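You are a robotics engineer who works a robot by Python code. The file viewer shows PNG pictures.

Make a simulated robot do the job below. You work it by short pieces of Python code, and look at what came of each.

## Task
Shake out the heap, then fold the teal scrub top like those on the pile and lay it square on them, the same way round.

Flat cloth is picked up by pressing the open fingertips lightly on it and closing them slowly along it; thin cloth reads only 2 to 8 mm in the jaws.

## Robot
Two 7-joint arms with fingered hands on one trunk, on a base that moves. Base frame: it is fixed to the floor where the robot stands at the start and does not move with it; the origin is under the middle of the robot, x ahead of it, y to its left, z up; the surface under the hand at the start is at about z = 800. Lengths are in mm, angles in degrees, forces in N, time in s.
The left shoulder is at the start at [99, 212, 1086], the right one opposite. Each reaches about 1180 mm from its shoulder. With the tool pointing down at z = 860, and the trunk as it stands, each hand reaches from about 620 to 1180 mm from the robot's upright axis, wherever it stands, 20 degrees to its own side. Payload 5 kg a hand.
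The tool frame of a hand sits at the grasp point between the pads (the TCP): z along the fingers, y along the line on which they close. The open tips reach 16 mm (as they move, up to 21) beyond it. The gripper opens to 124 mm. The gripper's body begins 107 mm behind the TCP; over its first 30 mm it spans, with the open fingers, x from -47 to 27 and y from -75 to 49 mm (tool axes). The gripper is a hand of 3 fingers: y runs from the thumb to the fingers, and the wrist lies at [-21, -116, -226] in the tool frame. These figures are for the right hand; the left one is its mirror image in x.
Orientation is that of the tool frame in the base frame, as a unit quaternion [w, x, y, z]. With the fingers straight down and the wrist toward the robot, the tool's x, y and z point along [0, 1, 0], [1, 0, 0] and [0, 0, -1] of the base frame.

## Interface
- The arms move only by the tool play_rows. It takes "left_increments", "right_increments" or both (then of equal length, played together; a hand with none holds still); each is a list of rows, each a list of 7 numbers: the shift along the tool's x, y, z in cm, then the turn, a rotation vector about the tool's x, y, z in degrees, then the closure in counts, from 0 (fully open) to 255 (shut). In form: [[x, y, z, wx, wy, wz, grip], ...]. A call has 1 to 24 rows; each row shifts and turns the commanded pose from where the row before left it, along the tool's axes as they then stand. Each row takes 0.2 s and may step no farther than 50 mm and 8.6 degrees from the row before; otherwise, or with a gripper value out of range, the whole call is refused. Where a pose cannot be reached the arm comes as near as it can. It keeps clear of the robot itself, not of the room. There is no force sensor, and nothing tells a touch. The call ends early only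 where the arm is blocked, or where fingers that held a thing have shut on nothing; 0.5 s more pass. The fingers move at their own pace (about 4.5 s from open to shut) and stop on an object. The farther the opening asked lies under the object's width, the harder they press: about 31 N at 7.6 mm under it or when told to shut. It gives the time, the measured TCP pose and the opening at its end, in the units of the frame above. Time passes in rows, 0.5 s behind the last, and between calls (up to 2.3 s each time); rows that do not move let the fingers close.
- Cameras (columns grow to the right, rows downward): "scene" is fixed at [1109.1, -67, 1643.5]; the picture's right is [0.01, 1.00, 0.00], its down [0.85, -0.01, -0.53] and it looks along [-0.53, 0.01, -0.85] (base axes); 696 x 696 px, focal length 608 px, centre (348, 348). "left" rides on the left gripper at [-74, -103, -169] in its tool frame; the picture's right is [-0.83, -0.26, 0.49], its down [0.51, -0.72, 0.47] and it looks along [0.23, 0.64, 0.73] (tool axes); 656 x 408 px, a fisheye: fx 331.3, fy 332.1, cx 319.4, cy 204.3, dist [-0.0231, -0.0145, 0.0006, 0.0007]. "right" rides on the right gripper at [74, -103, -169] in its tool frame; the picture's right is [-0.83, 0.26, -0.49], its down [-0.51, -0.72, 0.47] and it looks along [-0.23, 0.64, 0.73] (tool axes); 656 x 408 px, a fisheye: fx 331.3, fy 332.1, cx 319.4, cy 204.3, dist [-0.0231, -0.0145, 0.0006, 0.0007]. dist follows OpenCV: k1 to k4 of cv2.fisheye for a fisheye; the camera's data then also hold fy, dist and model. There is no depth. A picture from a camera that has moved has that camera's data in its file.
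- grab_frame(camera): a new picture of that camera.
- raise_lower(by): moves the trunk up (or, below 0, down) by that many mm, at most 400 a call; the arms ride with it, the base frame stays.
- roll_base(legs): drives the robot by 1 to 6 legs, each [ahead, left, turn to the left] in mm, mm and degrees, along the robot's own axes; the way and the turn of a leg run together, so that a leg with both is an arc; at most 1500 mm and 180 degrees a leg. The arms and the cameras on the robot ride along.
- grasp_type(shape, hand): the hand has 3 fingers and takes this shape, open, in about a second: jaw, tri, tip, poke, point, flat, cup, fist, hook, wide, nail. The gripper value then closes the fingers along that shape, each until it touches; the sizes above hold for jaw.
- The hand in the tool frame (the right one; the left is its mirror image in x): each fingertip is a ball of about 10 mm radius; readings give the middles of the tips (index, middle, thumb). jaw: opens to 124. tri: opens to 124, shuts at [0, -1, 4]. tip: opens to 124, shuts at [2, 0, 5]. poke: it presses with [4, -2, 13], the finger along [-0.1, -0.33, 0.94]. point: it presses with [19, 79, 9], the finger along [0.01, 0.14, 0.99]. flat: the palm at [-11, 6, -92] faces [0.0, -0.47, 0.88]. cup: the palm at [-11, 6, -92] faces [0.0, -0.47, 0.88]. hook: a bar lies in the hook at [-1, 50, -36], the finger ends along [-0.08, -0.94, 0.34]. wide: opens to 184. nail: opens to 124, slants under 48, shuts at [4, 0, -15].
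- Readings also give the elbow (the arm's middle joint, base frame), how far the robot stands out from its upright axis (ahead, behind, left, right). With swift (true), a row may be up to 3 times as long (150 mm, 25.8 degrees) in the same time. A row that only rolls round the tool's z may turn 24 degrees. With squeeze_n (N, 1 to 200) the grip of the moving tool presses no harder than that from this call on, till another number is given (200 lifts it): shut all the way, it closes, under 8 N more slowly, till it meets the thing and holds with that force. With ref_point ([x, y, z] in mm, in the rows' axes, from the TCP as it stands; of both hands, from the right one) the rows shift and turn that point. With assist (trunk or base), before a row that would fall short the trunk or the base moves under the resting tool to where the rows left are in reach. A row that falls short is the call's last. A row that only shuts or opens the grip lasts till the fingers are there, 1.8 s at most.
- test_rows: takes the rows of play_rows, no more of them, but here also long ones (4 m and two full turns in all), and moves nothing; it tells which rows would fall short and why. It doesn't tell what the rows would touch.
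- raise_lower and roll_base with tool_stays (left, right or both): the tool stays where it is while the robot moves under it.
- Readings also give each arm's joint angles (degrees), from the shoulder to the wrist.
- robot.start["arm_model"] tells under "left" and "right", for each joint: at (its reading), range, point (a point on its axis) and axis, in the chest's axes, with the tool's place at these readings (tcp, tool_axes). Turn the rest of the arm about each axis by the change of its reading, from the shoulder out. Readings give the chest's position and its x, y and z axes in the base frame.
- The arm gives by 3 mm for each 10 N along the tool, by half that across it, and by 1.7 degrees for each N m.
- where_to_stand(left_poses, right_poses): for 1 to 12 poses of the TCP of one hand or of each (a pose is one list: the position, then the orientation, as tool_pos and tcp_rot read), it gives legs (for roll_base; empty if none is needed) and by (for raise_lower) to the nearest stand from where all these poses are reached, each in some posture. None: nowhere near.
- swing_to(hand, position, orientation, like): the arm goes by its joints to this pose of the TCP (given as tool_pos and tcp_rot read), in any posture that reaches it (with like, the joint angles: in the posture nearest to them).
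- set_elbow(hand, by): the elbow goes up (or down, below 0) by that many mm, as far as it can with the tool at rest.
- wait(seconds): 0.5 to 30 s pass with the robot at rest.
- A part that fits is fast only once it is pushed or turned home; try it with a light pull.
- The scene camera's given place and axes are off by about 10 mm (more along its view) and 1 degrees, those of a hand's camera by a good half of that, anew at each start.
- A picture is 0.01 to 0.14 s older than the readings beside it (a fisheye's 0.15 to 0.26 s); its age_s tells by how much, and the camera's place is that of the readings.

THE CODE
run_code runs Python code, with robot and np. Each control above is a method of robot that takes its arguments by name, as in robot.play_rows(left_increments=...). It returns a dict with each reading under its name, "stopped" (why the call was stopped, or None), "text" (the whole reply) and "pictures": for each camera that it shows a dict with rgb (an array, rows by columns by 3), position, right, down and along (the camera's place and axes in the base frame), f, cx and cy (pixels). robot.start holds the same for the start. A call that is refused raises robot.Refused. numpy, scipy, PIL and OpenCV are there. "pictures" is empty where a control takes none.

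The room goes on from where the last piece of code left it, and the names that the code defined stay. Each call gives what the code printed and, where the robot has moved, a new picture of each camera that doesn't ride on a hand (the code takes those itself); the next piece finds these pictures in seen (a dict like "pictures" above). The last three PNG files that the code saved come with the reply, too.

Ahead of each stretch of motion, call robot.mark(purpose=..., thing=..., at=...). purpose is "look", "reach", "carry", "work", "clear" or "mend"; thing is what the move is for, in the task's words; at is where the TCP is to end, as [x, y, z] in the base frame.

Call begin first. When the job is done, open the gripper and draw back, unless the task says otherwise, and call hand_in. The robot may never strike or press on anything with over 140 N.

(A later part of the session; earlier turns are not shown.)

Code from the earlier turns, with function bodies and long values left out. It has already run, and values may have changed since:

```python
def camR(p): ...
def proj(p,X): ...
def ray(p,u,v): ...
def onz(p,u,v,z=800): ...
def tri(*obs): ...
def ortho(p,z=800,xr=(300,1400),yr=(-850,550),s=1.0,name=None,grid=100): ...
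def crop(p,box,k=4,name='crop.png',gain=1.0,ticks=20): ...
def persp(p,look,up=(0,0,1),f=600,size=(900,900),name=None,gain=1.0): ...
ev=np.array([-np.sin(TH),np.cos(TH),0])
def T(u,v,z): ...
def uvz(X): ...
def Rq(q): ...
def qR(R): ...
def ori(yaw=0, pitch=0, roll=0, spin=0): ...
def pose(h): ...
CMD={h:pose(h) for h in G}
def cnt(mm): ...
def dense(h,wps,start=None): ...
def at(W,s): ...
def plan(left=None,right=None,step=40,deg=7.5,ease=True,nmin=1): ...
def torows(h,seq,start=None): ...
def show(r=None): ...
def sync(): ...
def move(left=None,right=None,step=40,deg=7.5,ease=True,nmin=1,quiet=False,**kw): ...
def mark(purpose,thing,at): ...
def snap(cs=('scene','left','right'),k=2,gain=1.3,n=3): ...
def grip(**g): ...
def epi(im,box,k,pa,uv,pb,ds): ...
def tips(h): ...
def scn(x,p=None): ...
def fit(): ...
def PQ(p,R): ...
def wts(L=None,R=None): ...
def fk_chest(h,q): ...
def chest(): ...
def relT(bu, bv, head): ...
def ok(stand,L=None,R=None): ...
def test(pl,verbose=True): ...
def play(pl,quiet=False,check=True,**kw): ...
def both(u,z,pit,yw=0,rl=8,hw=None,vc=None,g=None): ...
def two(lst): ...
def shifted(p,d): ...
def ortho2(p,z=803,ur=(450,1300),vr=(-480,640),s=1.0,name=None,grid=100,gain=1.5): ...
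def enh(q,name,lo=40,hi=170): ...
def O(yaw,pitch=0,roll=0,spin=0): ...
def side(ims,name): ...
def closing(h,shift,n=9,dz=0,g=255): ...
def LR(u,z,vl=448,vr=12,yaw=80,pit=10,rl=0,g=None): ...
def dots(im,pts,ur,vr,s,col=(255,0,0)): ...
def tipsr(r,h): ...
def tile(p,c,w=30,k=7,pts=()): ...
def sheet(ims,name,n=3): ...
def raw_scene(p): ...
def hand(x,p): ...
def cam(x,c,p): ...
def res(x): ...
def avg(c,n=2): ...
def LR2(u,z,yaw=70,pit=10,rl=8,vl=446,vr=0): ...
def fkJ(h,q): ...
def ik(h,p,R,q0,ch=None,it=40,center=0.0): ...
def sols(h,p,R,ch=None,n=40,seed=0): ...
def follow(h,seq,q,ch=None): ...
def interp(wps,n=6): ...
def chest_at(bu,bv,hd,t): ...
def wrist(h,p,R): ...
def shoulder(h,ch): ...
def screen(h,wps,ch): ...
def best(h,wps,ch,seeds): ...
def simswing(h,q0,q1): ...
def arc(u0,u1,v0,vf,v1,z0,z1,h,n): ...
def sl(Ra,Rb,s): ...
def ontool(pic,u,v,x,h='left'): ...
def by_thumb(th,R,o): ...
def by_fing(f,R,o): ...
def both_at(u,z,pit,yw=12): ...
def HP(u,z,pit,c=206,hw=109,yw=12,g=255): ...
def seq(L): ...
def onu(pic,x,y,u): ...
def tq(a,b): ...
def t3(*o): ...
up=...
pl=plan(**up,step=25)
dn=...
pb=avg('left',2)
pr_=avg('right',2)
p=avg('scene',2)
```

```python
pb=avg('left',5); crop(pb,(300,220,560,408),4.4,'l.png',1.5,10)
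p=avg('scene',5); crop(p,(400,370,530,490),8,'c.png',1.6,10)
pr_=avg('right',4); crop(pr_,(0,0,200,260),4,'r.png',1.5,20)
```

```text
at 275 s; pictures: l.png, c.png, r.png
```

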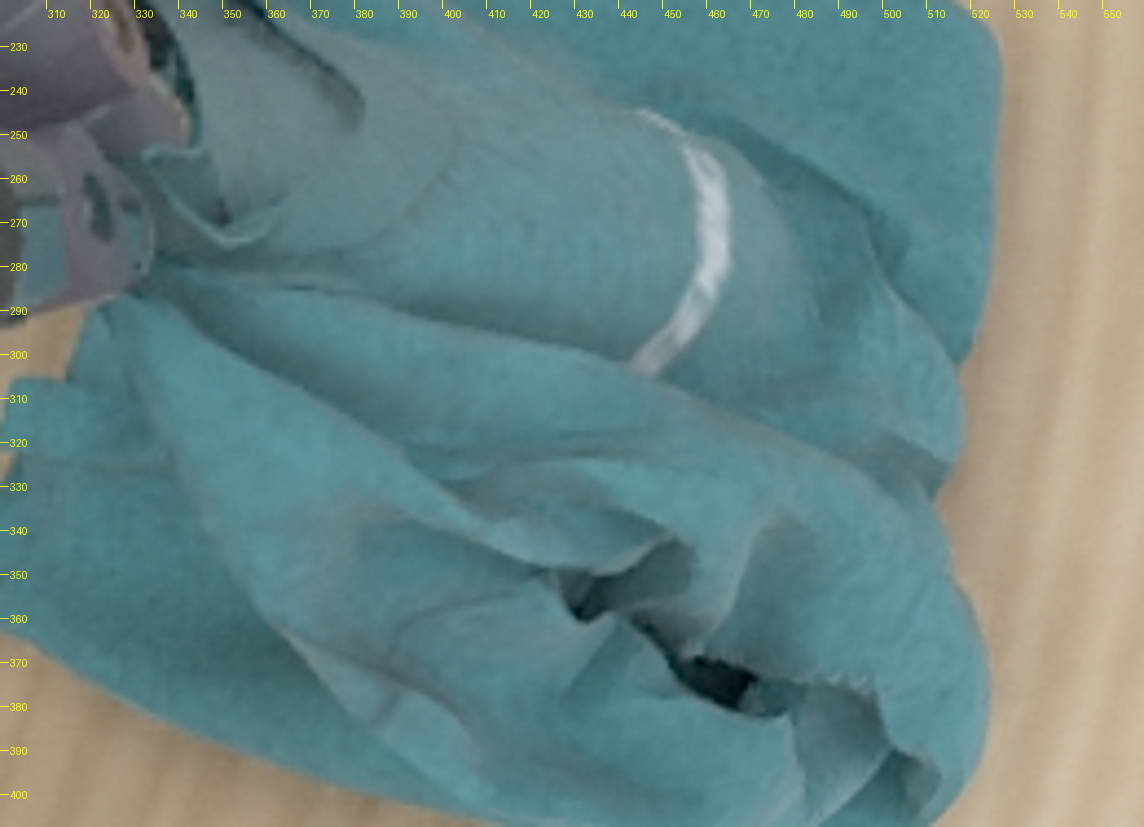

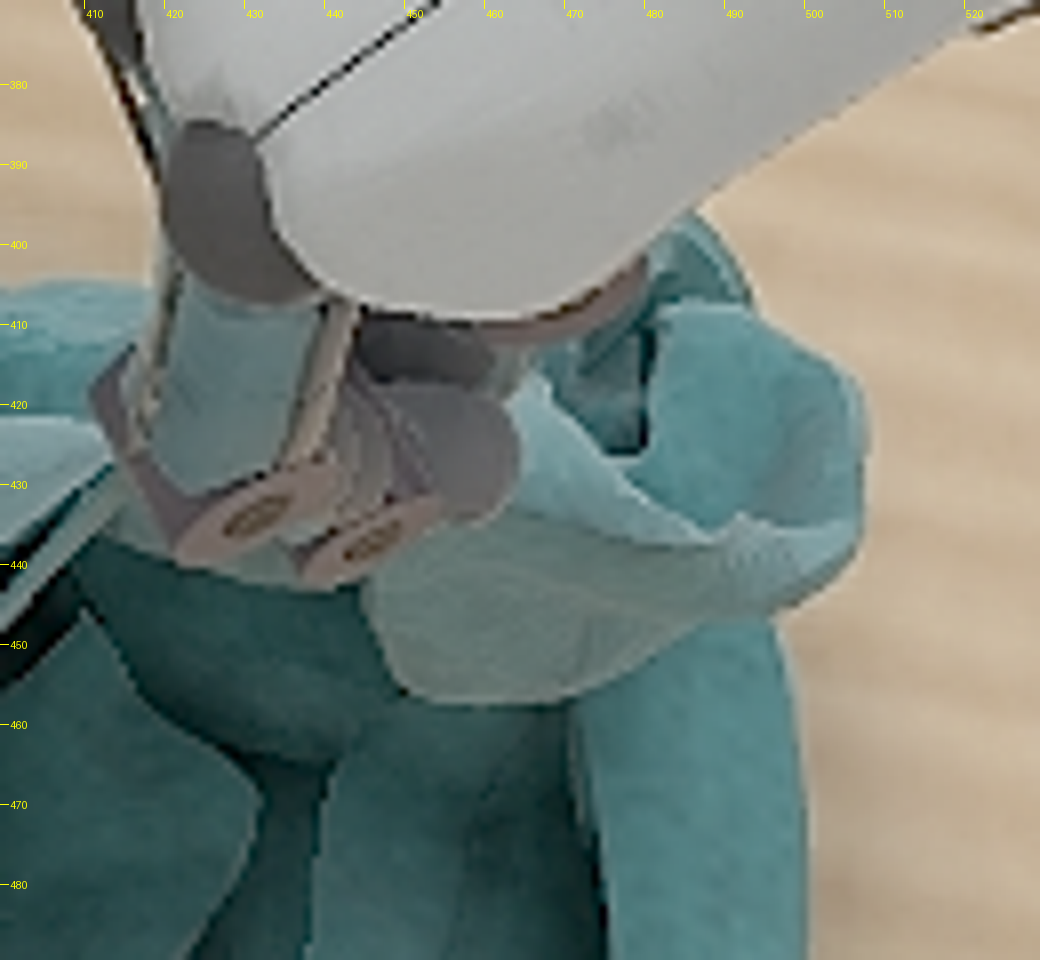

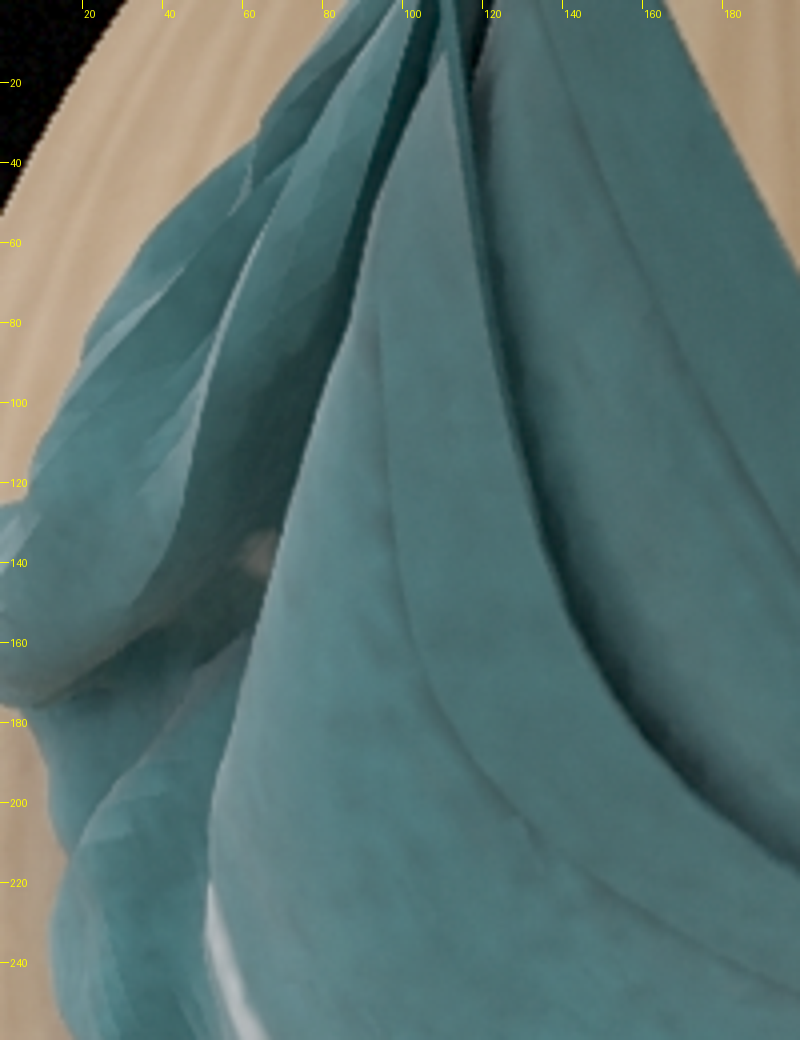

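```python
mark('mend','teal scrub top: let the right shoulder hang free for a new grip',T(800,230,1270))
g=cnt(40); RR=CMD['right'][1]; p0=CMD['right'][0]
up=plan(left=[(T(815,220,1150),O(-55,0),255),(T(800,235,1280),O(-55,0),255)],right=[(T(930,40,965),O(58,0),g),(T(830,-30,1010),O(72,25),cnt(60))],step=28)
print(test(up))
play({'right':[(p0,RR,g)]},quiet=True)
play(up)
pb=avg('left',2); crop(pb,(0,0,656,408),1.5,'l.png',1.3,0)
pr_=avg('right',2); crop(pr_,(0,0,656,408),1.5,'r.png',1.3,0)
p=avg('scene',2); crop(p,(300,280,560,660),2.8,'c.png',1.6,20)
```

```text
every row is in reach
True
left [ 830.2   75.1 1280.4] uvz [ 799.8  234.9 1280.4] err [-0.2 -0.   0.4] 0.0 open 0.0 q [120.1, 43.7, -99.2, 111.0, 97.6, -53.6, 14.1] elb [673.9, 613.0, 1497.9]
right [ 808.5 -191.3 1010.8] uvz [ 830.3  -30.6 1010.8] err [ 0.1 -0.7  0.8] 0.2 open 57.4 q [47.6, 58.7, -44.4, 95.3, 118.9, -52.8, -64.7] elb [293.9, -457.2, 1175.0]
t 279.8 stopped None chest [211.0, 180.2, 1373.9] [-553.0, 10.0]
at 280 s; pictures: scene, l.png, r.png, c.png
```

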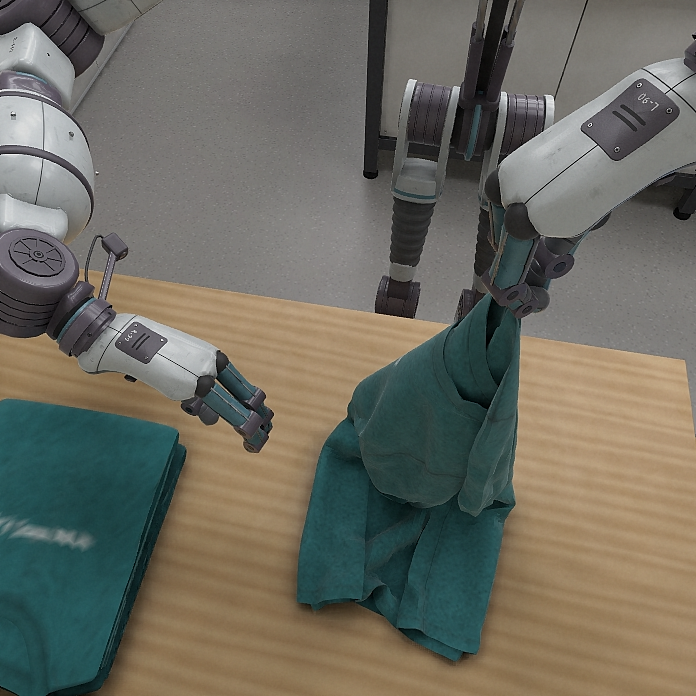

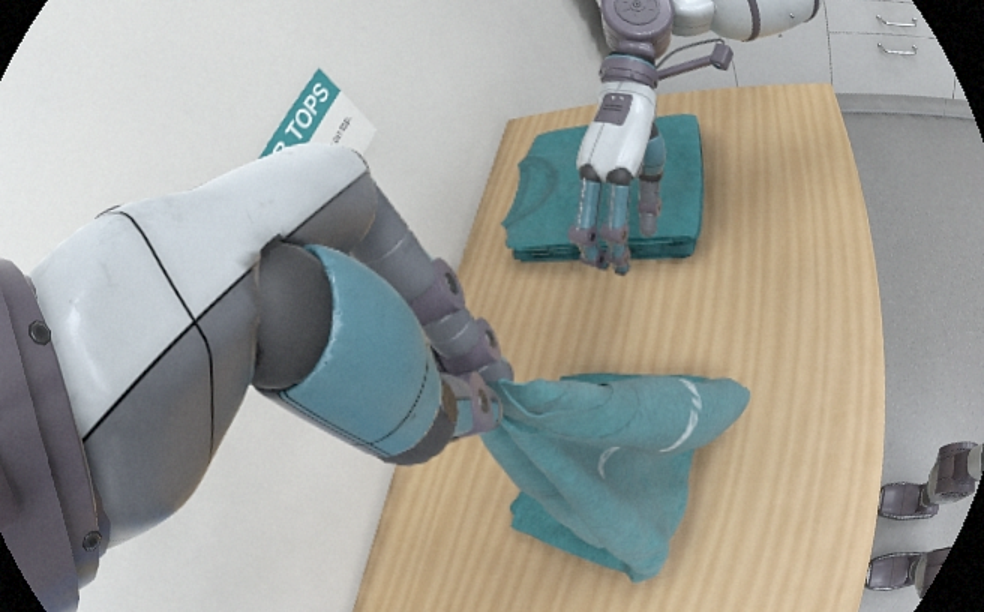

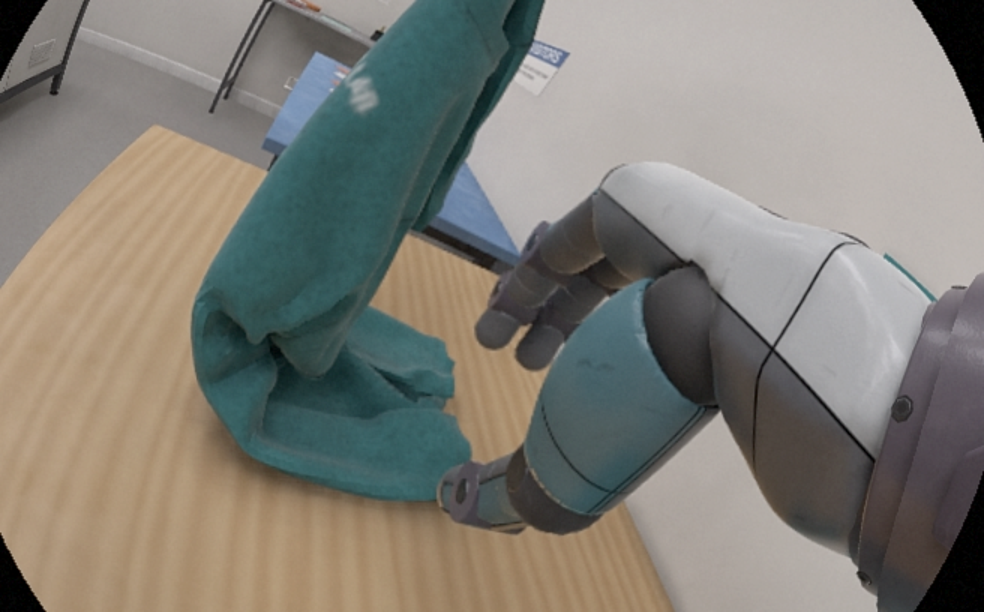

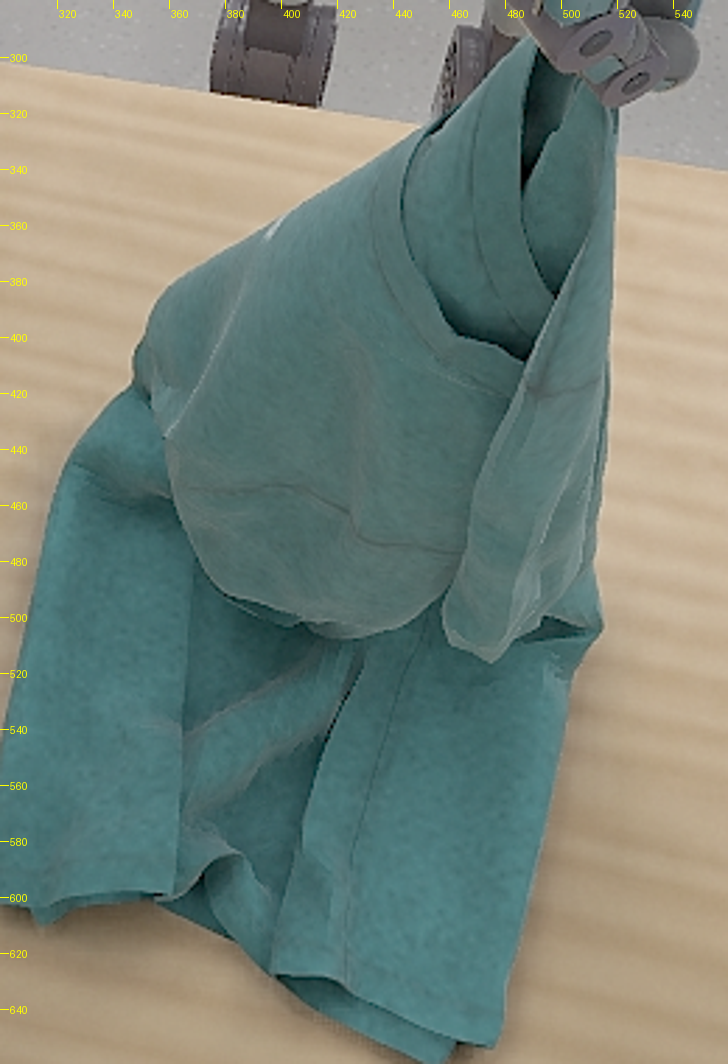

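```python
pr_=avg('right',5); crop(pr_,(110,0,380,290),3.8,'r.png',1.7,20)
p=avg('scene',5); crop(p,(340,380,530,530),5.5,'c.png',1.5,10)
pb=avg('left',4); crop(pb,(310,230,520,400),5,'l.png',1.4,20)
```

```text
at 280 s; pictures: r.png, c.png, l.png
```

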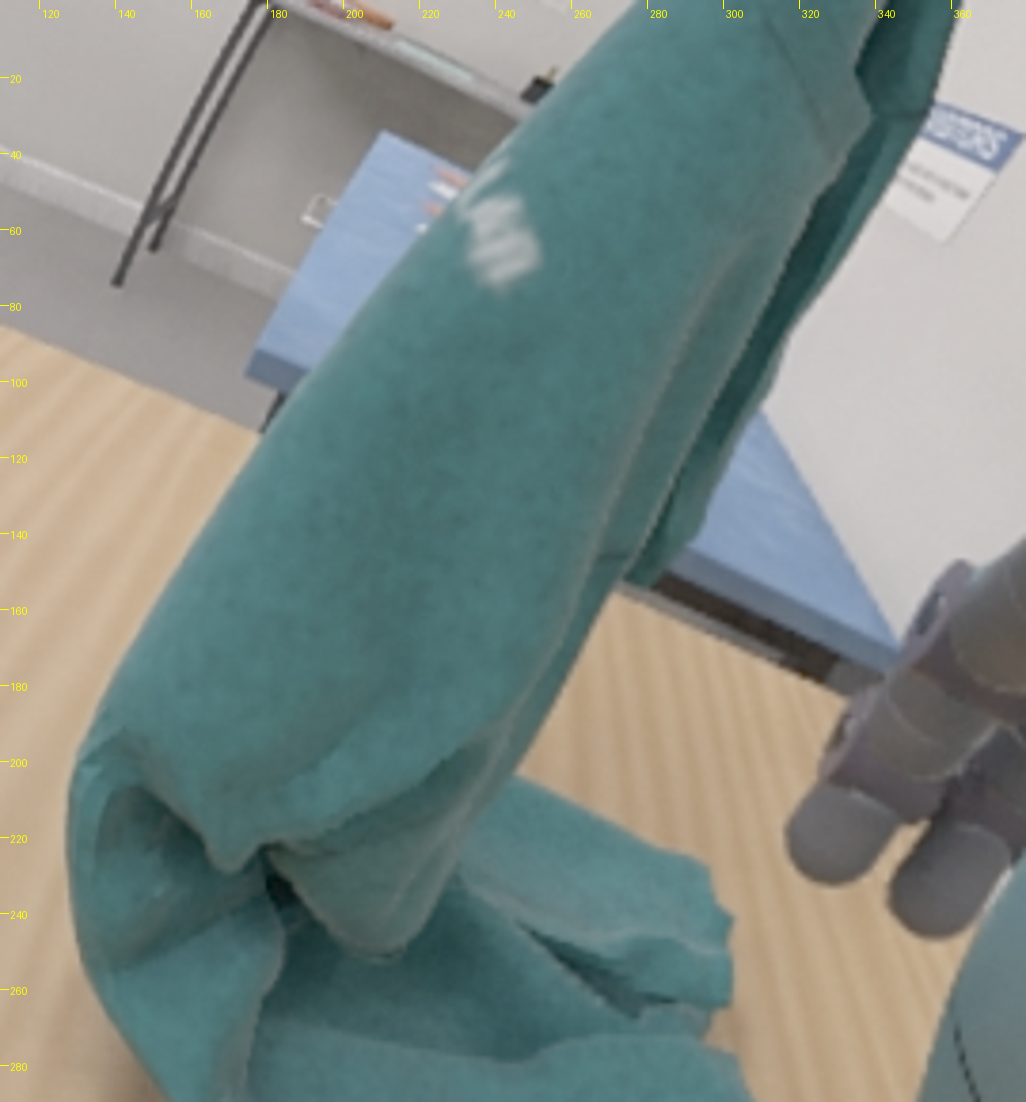

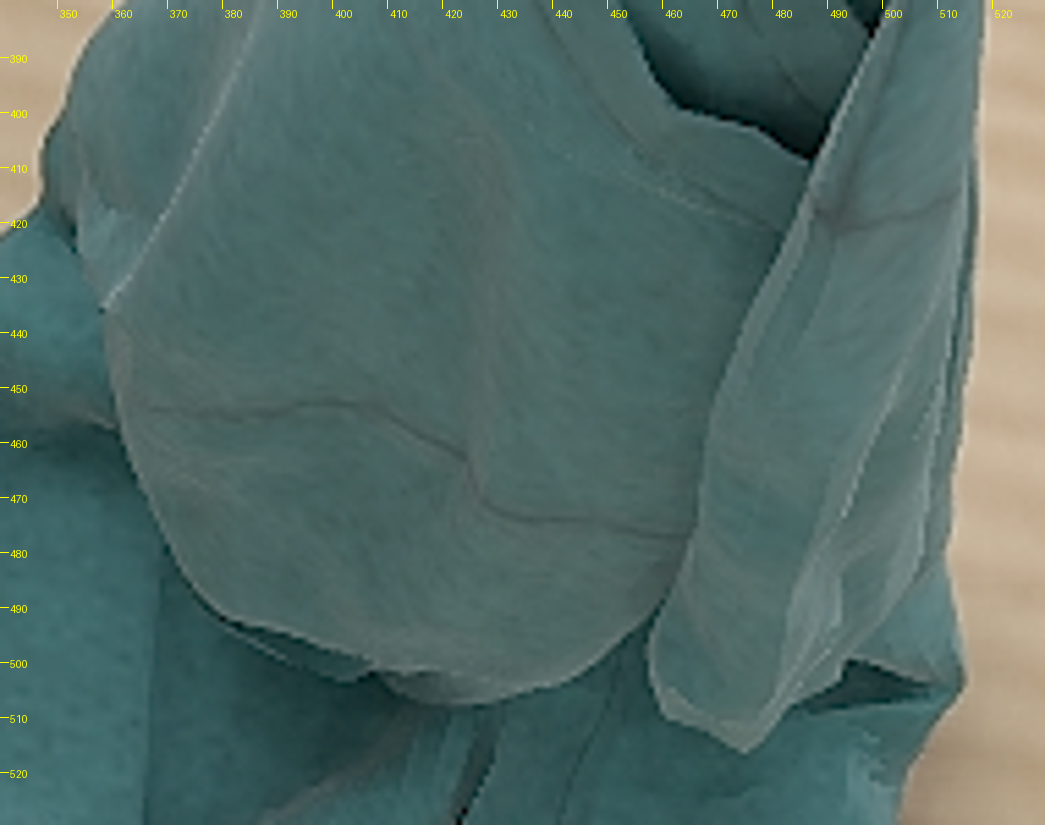

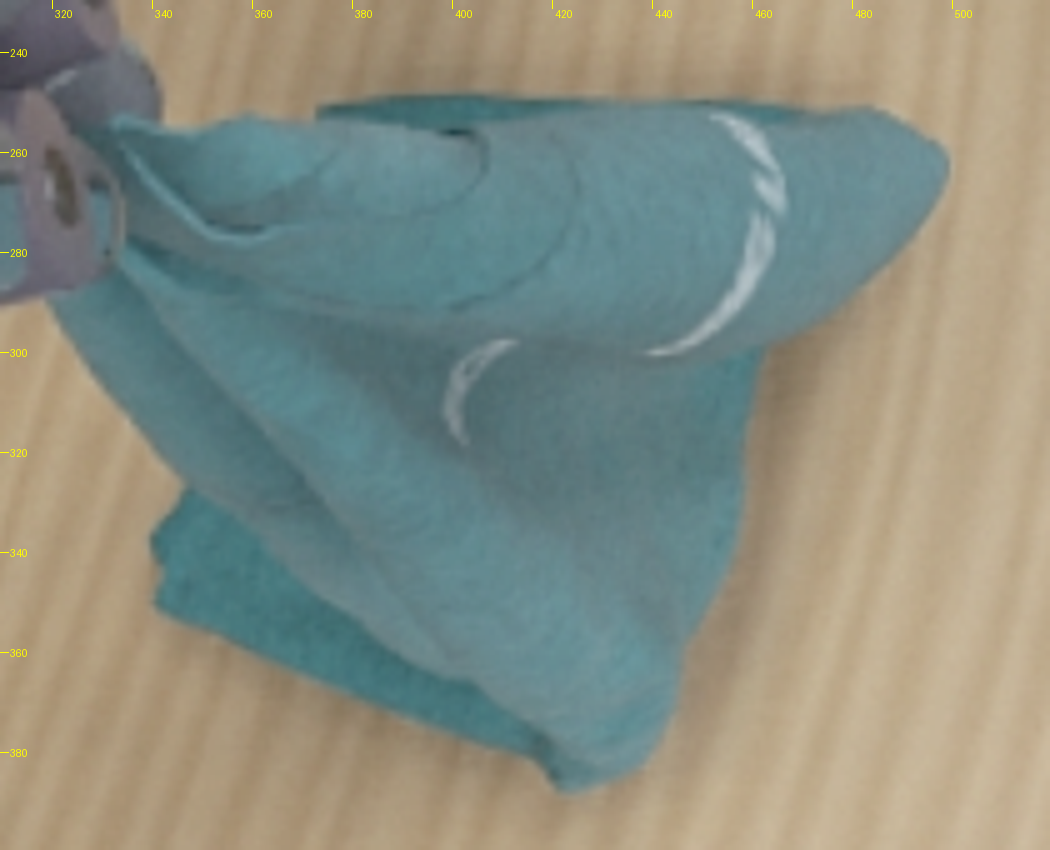

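```python
print(t3((p,425,507),(pr_,210,250)),t3((p,475,516),(pr_,280,153)))
mark('mend','teal scrub top: drape it so that both shoulders lie on top',T(655,250,855))
pl=plan(left=[(T(900,228,1290),O(-55,0),255),(T(965,225,1255),O(-55,0),255),(T(925,228,1160),O(-58,0),255),(T(800,238,1005),O(-62,0),255),(T(690,248,890),O(-66,0),255),(T(655,250,855),O(-68,0),255)],step=30)
print(len(pl['left']),test(pl))
play(pl)
pb=avg('left',2); crop(pb,(0,0,656,408),1.5,'l.png',1.3,0)
pr_=avg('right',2); crop(pr_,(0,0,656,408),1.5,'r.png',1.3,0)
p=avg('scene',3); crop(p,(280,330,560,670),3.2,'c.png',1.6,20)
```

```text
(array([828.1, 208.4, 785.6]), [11.1, 11.1]) (array([874. , 259.4, 951.9]), [0.2, 0.2])
every row is in reach
24 True
left [690.4 118.  856.2] uvz [654.3 249.9 856.2] err [-0.7 -0.   1.2] 0.1 open 0.0 q [84.5, 47.0, -112.1, 119.4, 49.2, -31.9, 21.5] elb [667.0, 638.1, 1266.1]
right [ 808.  -191.2 1010.6] uvz [ 829.7  -30.6 1010.6] err [-0.4 -0.6  0.6] 0.2 open 57.4 q [47.8, 58.9, -44.3, 95.6, 118.9, -52.7, -64.6] elb [293.0, -457.1, 1175.2]
t 286.1 stopped None chest [211.8, 180.0, 1372.7] [-553.0, 10.0]
at 288 s; pictures: scene, l.png, r.png, c.png
```

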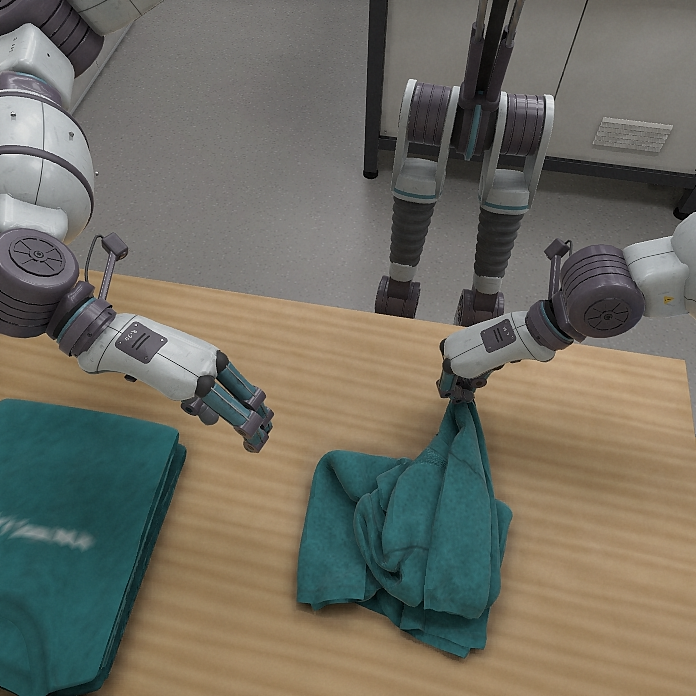

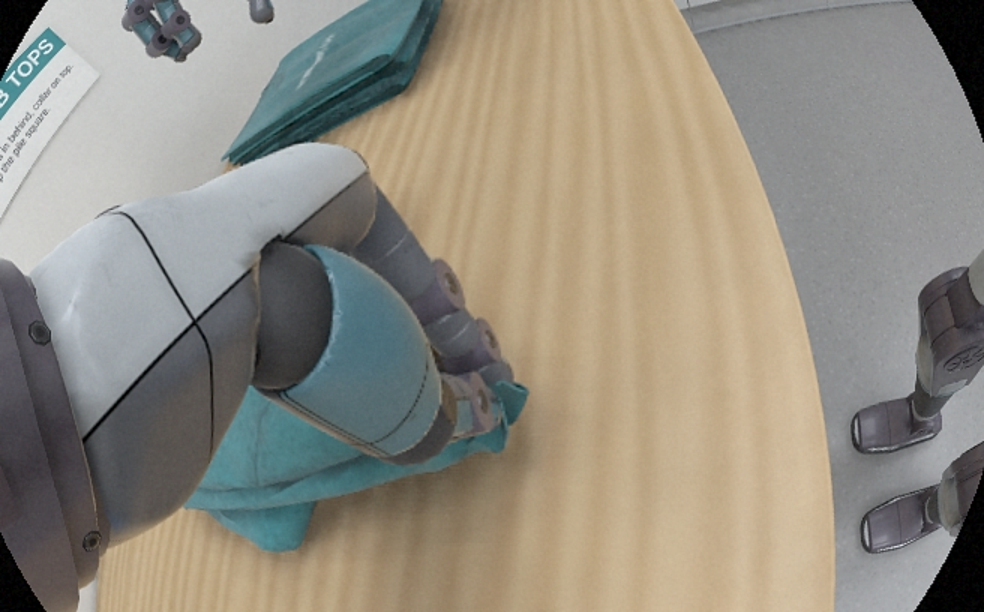

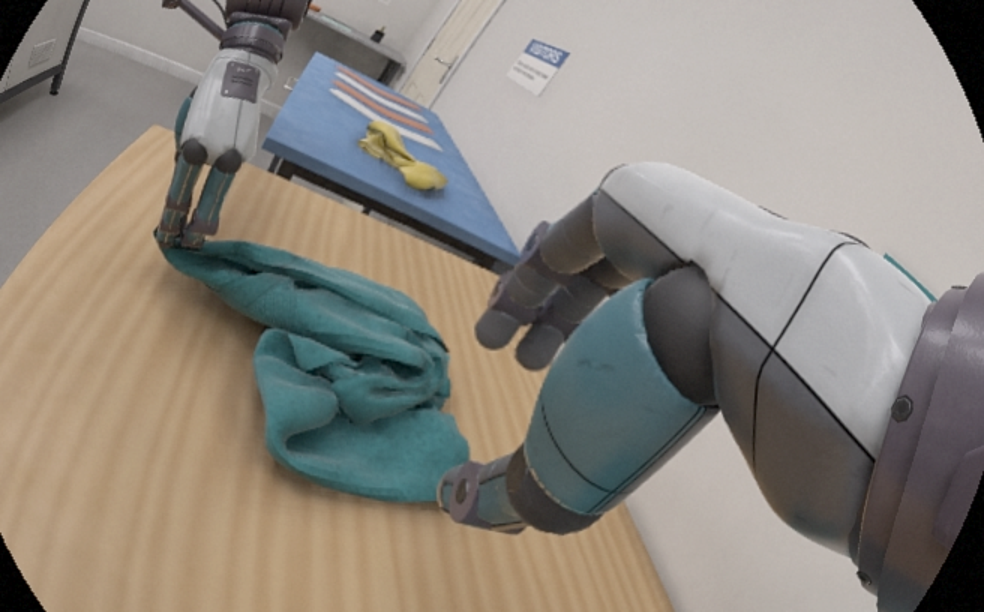

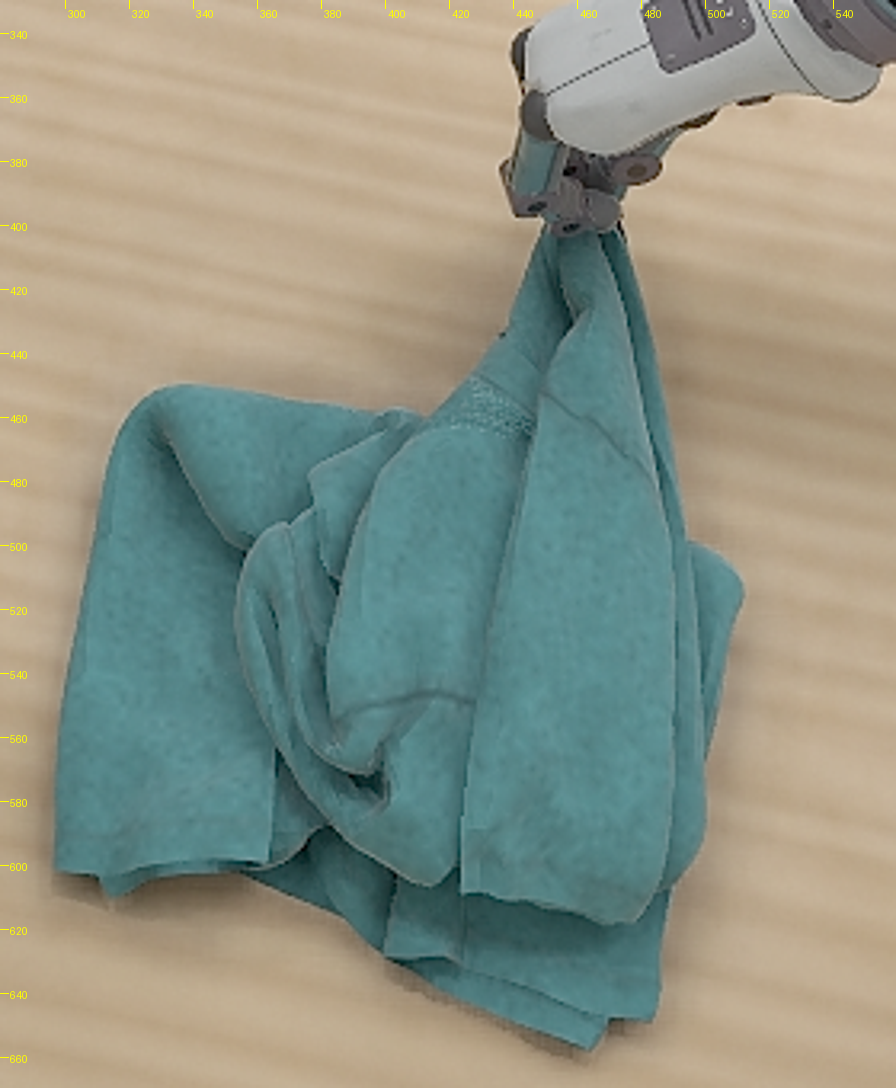

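```python
for z in (850,870,890): print(z,[uvz(onz(p,*px,z)) for px in ((448,450),(424,607),(485,475),(428,548))])
g=cnt(34); RL=CMD['left'][1]
mark('mend','teal scrub top: take the left shoulder end',T(790,245,945))
play({'left':[(T(652,250,843),RL,255),(T(650,250,832),RL,255),(T(650,250,832),RL,g)]},quiet=True)
move(left=[(T(650,252,870),RL,g),(T(700,255,935),O(-74,0),g),(T(790,245,945),O(-80,0),g)],step=35)
pb=avg('left',4); crop(pb,(0,0,656,408),1.5,'l.png',1.3,0)
pr_=avg('right',4); crop(pr_,(100,130,330,350),4.4,'r.png',1.6,20)
p2=avg('scene',3)
```

```text
850 [array([753.7, 233.4, 850. ]), array([963.1, 220.9, 850. ]), array([781.7, 286.2, 850. ]), array([892.1, 218.8, 850. ])]
870 [array([762.5, 231.2, 870. ]), array([966.6, 219. , 870. ]), array([789.8, 282.7, 870. ]), array([897.4, 217. , 870. ])]
890 [array([771.3, 229. , 890. ]), array([970.1, 217.1, 890. ]), array([797.8, 279.2, 890. ]), array([902.7, 215.2, 890. ])]
left [822.3  86.8 946.3] uvz [789.8 244.9 946.3] err [-0.2 -0.1  1.3] 0.1 open 34.8 q [98.0, 40.3, -112.8, 102.4, 101.6, -32.5, -28.3] elb [708.1, 585.0, 1347.1]
right [ 808.  -191.3 1010.8] uvz [ 829.8  -30.7 1010.8] err [-0.4 -0.7  0.8] 0.2 open 57.4 q [47.7, 58.8, -44.3, 95.6, 118.9, -52.7, -64.6] elb [293.0, -457.1, 1175.2]
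t 291.6 stopped None chest [211.5, 179.8, 1373.0] [-553.0, 10.0]
at 292 s; pictures: scene, l.png, r.png
```

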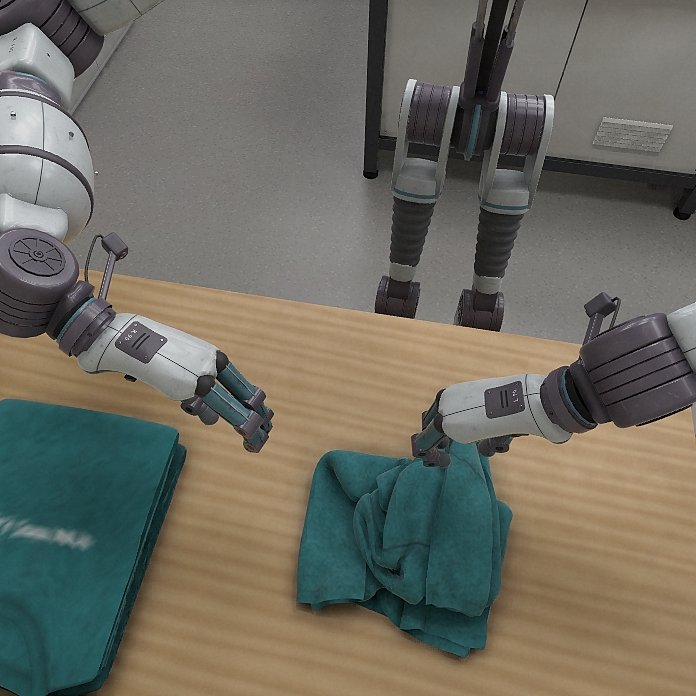

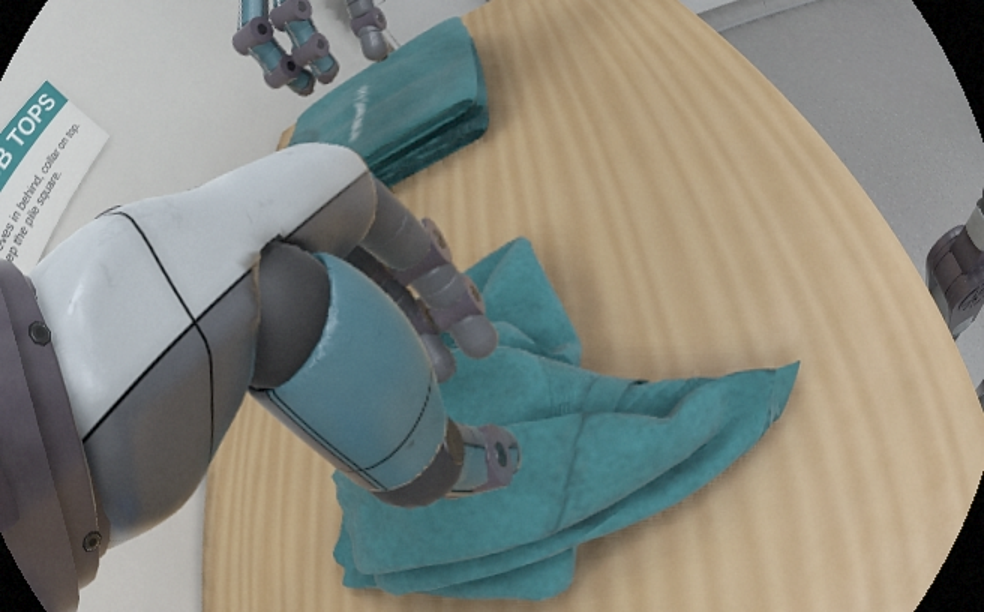

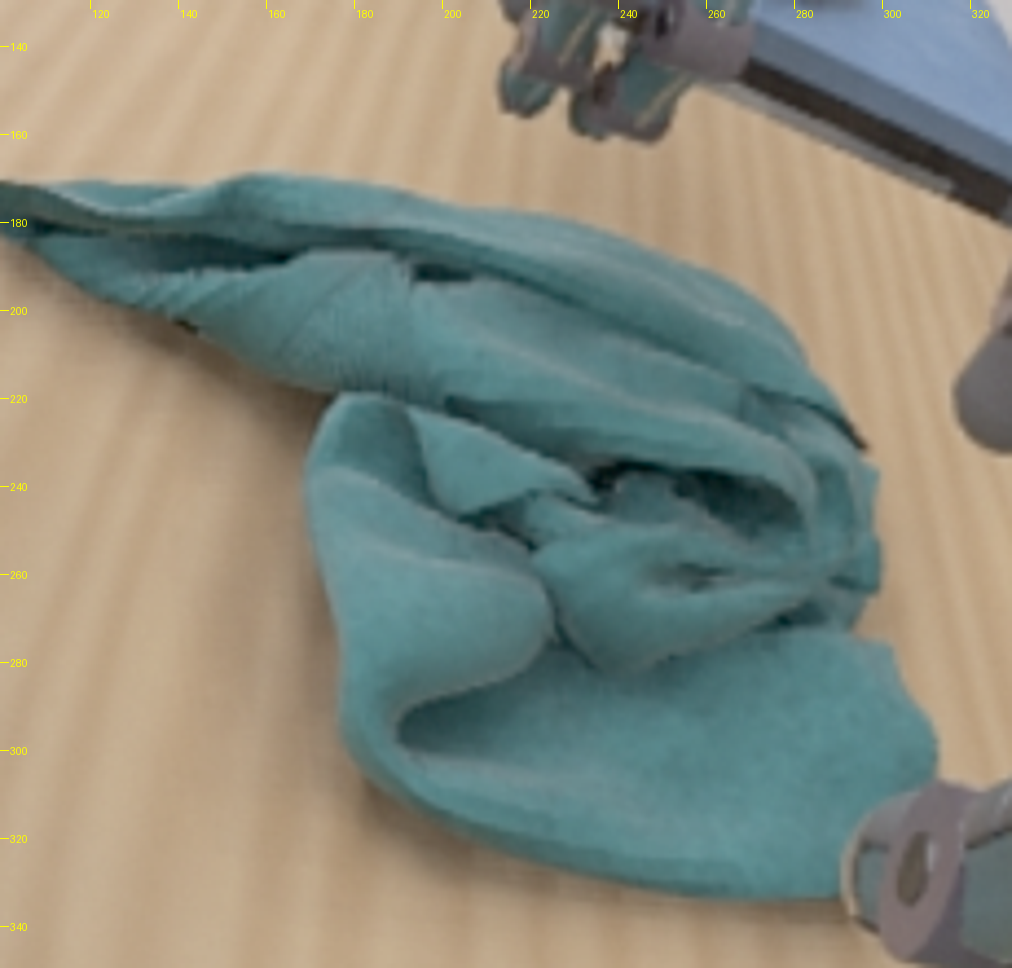

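```python
def curve(picA,pxs,picB,poly):
    for px in pxs:
        b_=min((tri((picA,*px),(picB,*(np.array(a)+(np.array(b)-np.array(a))*s))) for a,b in zip(poly,poly[1:]) for s in np.linspace(0,1,25)),key=lambda r:sum(r[1]))
        print(px,uvz(b_[0]),b_[1])
crop(pb,(300,220,480,380),6,'l.png',1.5,10)
edgeR=[(140,180),(170,182),(195,187),(220,195),(245,206),(268,216)]
curve(pb,[(390,275),(370,278),(350,281)],pr_,edgeR)
curve(p2,[(449,468),(444,480),(439,500),(433,530),(428,560)],pr_,edgeR)
crop(p2,(370,420,520,630),5,'c.png',1.6,10)
```

```text
(390, 275) [765.3 233.4 858.3] [0.4, 0.4]
(370, 278) [782.  231.6 862.5] [0.3, 0.3]
(350, 281) [799.5 229.4 865.2] [0.4, 0.4]
(449, 468) [784.1 235.7 859.9] [0.1, 0.1]
(444, 480) [804.1 229.9 865.1] [0.0, 0.0]
(439, 500) [833.3 225.4 867.9] [0.0, 0.0]
(433, 530) [873.3 221.4 868. ] [0.2, 0.2]
(428, 560) [904.4 222.8 861.9] [6.3, 6.3]
at 292 s; pictures: l.png, c.png
```

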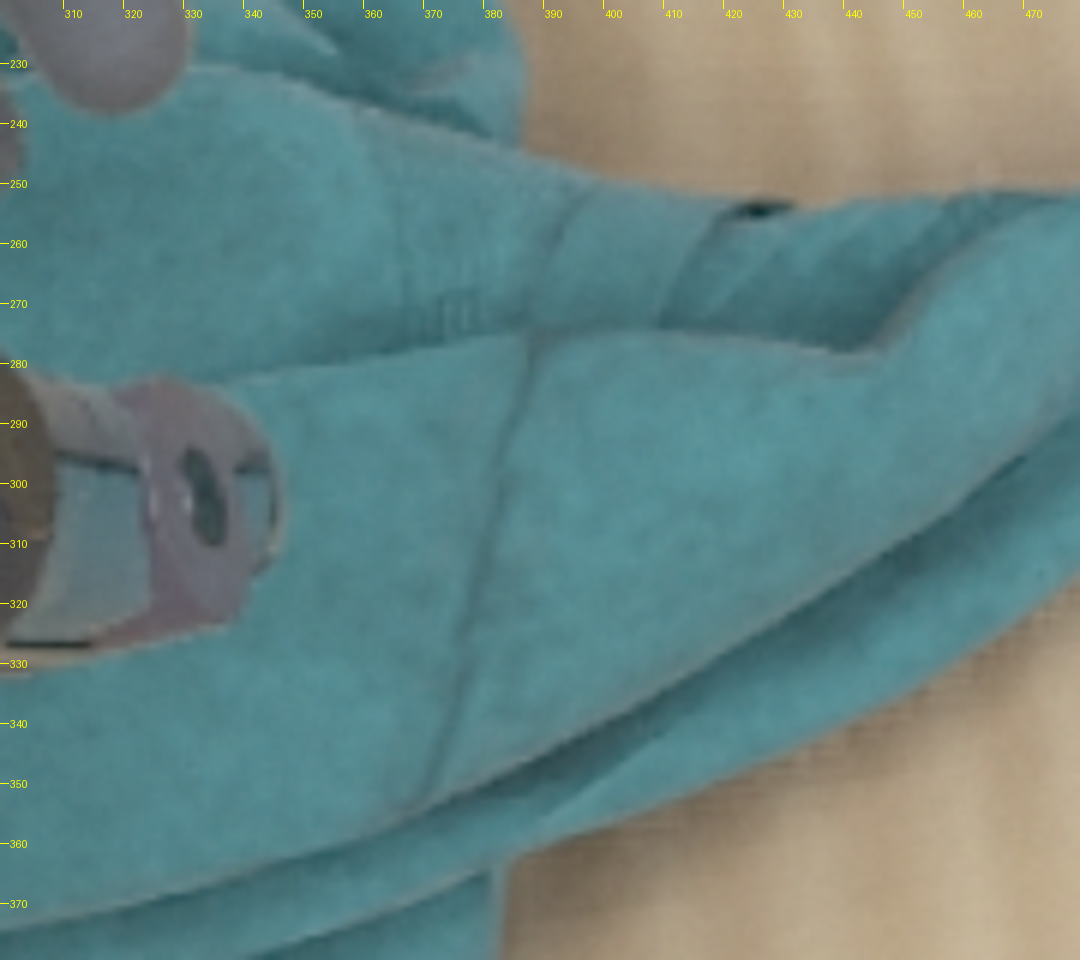

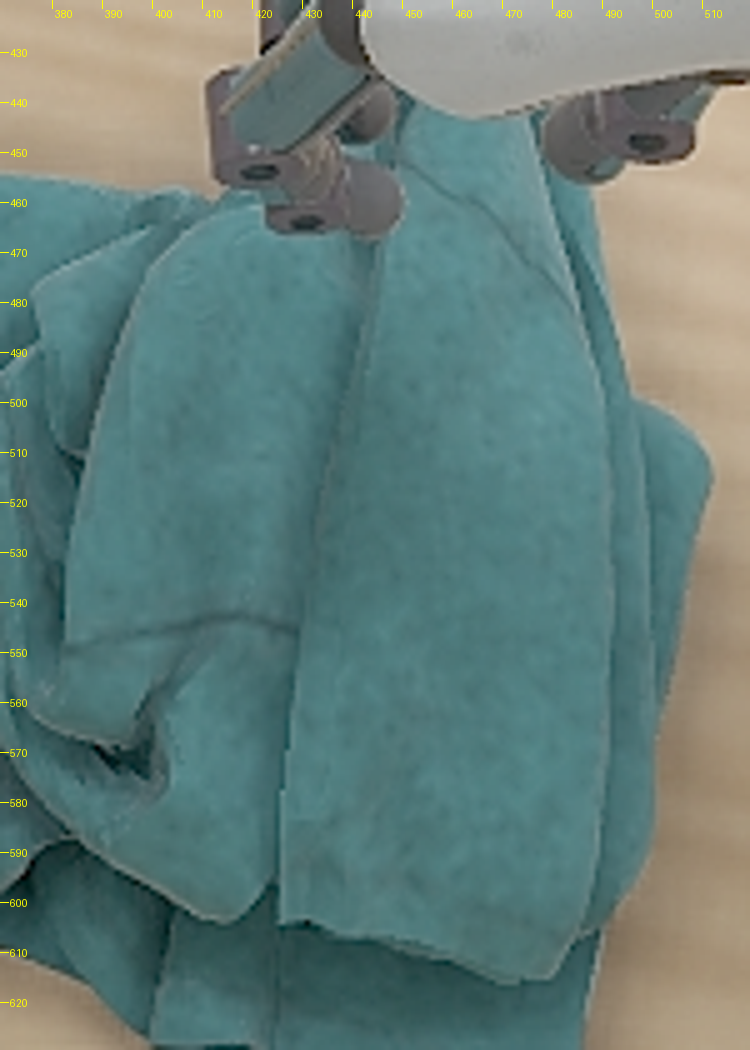

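```python
RN=O(-88,-12); g=cnt(40)
mark('mend','teal scrub top: take the left shoulder end',T(772,243,855))
move(left=[(T(774,242,890),RN,g),(T(772,242,854),RN,g)],step=22)
print([uvz(t) for t in tips('left')])
pb=avg('left',2); crop(pb,(220,140,500,408),3.5,'a.png',1.5,20)
pr_=avg('right',3); crop(pr_,(100,130,330,350),4.4,'r.png',1.6,20)
```

```text
left [803.8  87.5 855.2] uvz [771.5 242.  855.2] err [-0.5  0.1  1.2] 0.3 open 39.3 q [94.9, 31.5, -118.0, 96.3, 96.0, -37.7, -29.4] elb [730.1, 518.0, 1321.9]
right [ 808.  -191.3 1011. ] uvz [ 829.8  -30.7 1011. ] err [-0.4 -0.7  1. ] 0.2 open 57.4 q [47.6, 58.8, -44.4, 95.4, 118.9, -52.7, -64.7] elb [293.0, -457.1, 1175.2]
t 293.3 stopped None chest [211.0, 180.0, 1373.6] [-553.0, 10.0]
[array([763.8, 212.8, 844.5]), array([788.5, 213.5, 843.8]), array([770.4, 274. , 858. ])]
at 294 s; pictures: scene, a.png, r.png
```

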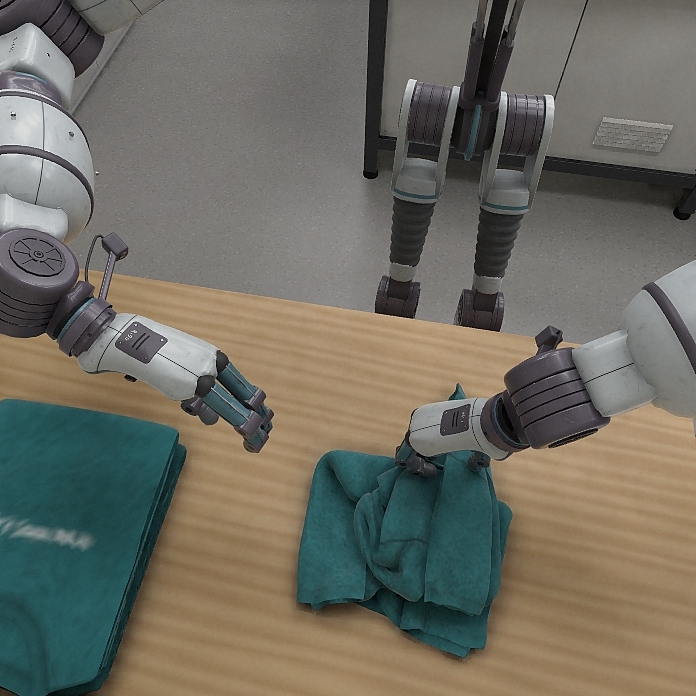

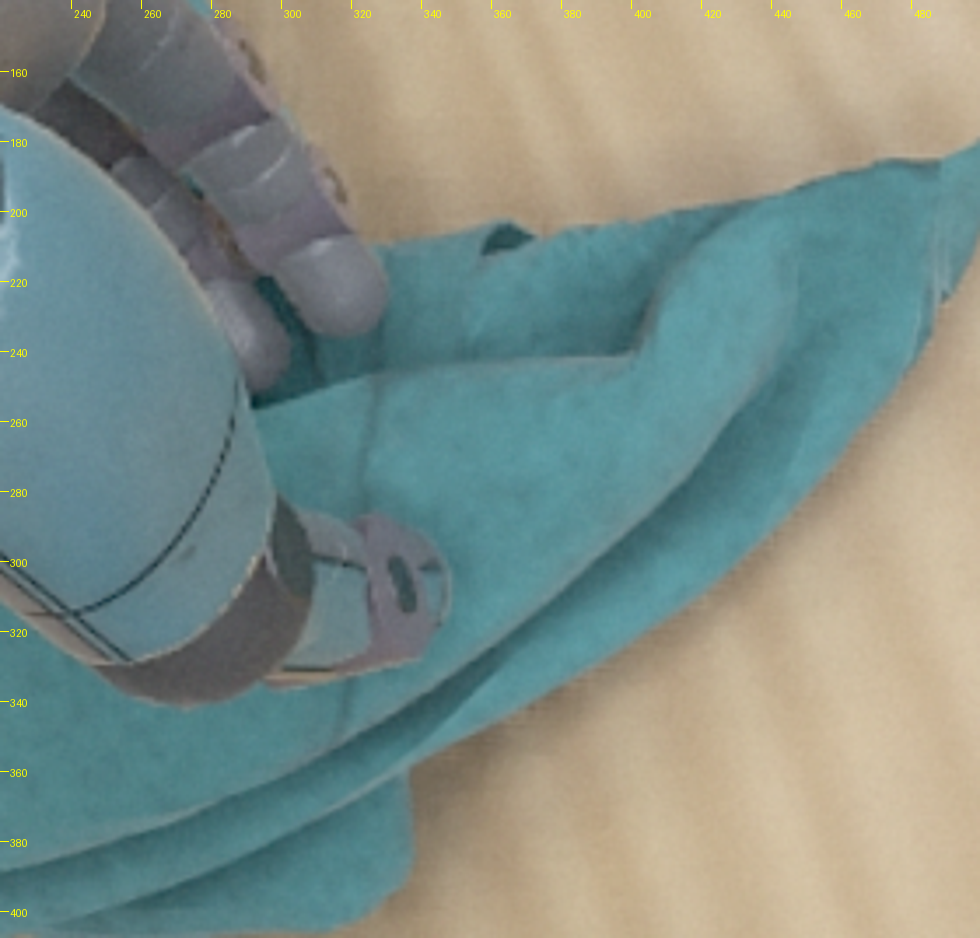

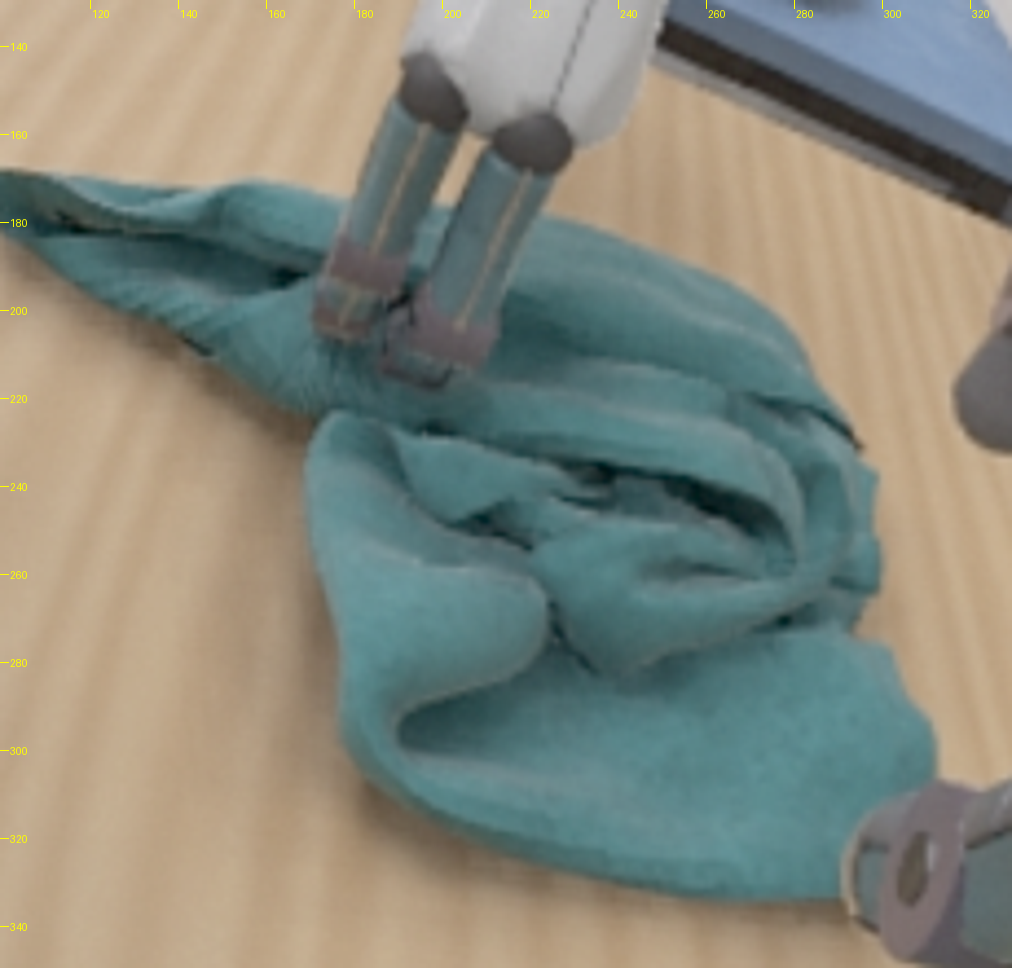

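```python
play({'left':closing('left',ev*4,9,0)},quiet=True)
move(left=[(T(770,252,885),RN,255),(T(760,300,935),O(-70,-6),255),(T(745,365,950),O(-50,0),255)],step=24)
pb=avg('left',2); crop(pb,(0,0,656,408),1.5,'l.png',1.3,0)
pr_=avg('right',4); crop(pr_,(100,90,350,340),4,'r.png',1.6,20)
p=avg('scene',4); crop(p,(290,360,590,670),3.3,'c.png',1.6,20)
```

```text
left [801.9 213.6 951.1] uvz [745.1 365.3 951.1] err [0.2 0.3 1.1] 0.2 open 0.0 q [100.5, 57.5, -117.7, 118.7, 60.5, -31.3, 25.6] elb [627.9, 705.1, 1360.0]
right [ 808.2 -191.4 1010.5] uvz [ 830.   -30.8 1010.5] err [-0.2 -0.8  0.5] 0.2 open 57.4 q [47.6, 58.8, -44.4, 95.4, 118.9, -52.7, -64.7] elb [293.0, -457.1, 1175.2]
t 303.2 stopped None chest [211.5, 179.8, 1373.4] [-553.0, 10.0]
at 305 s; pictures: scene, l.png, r.png, c.png
```

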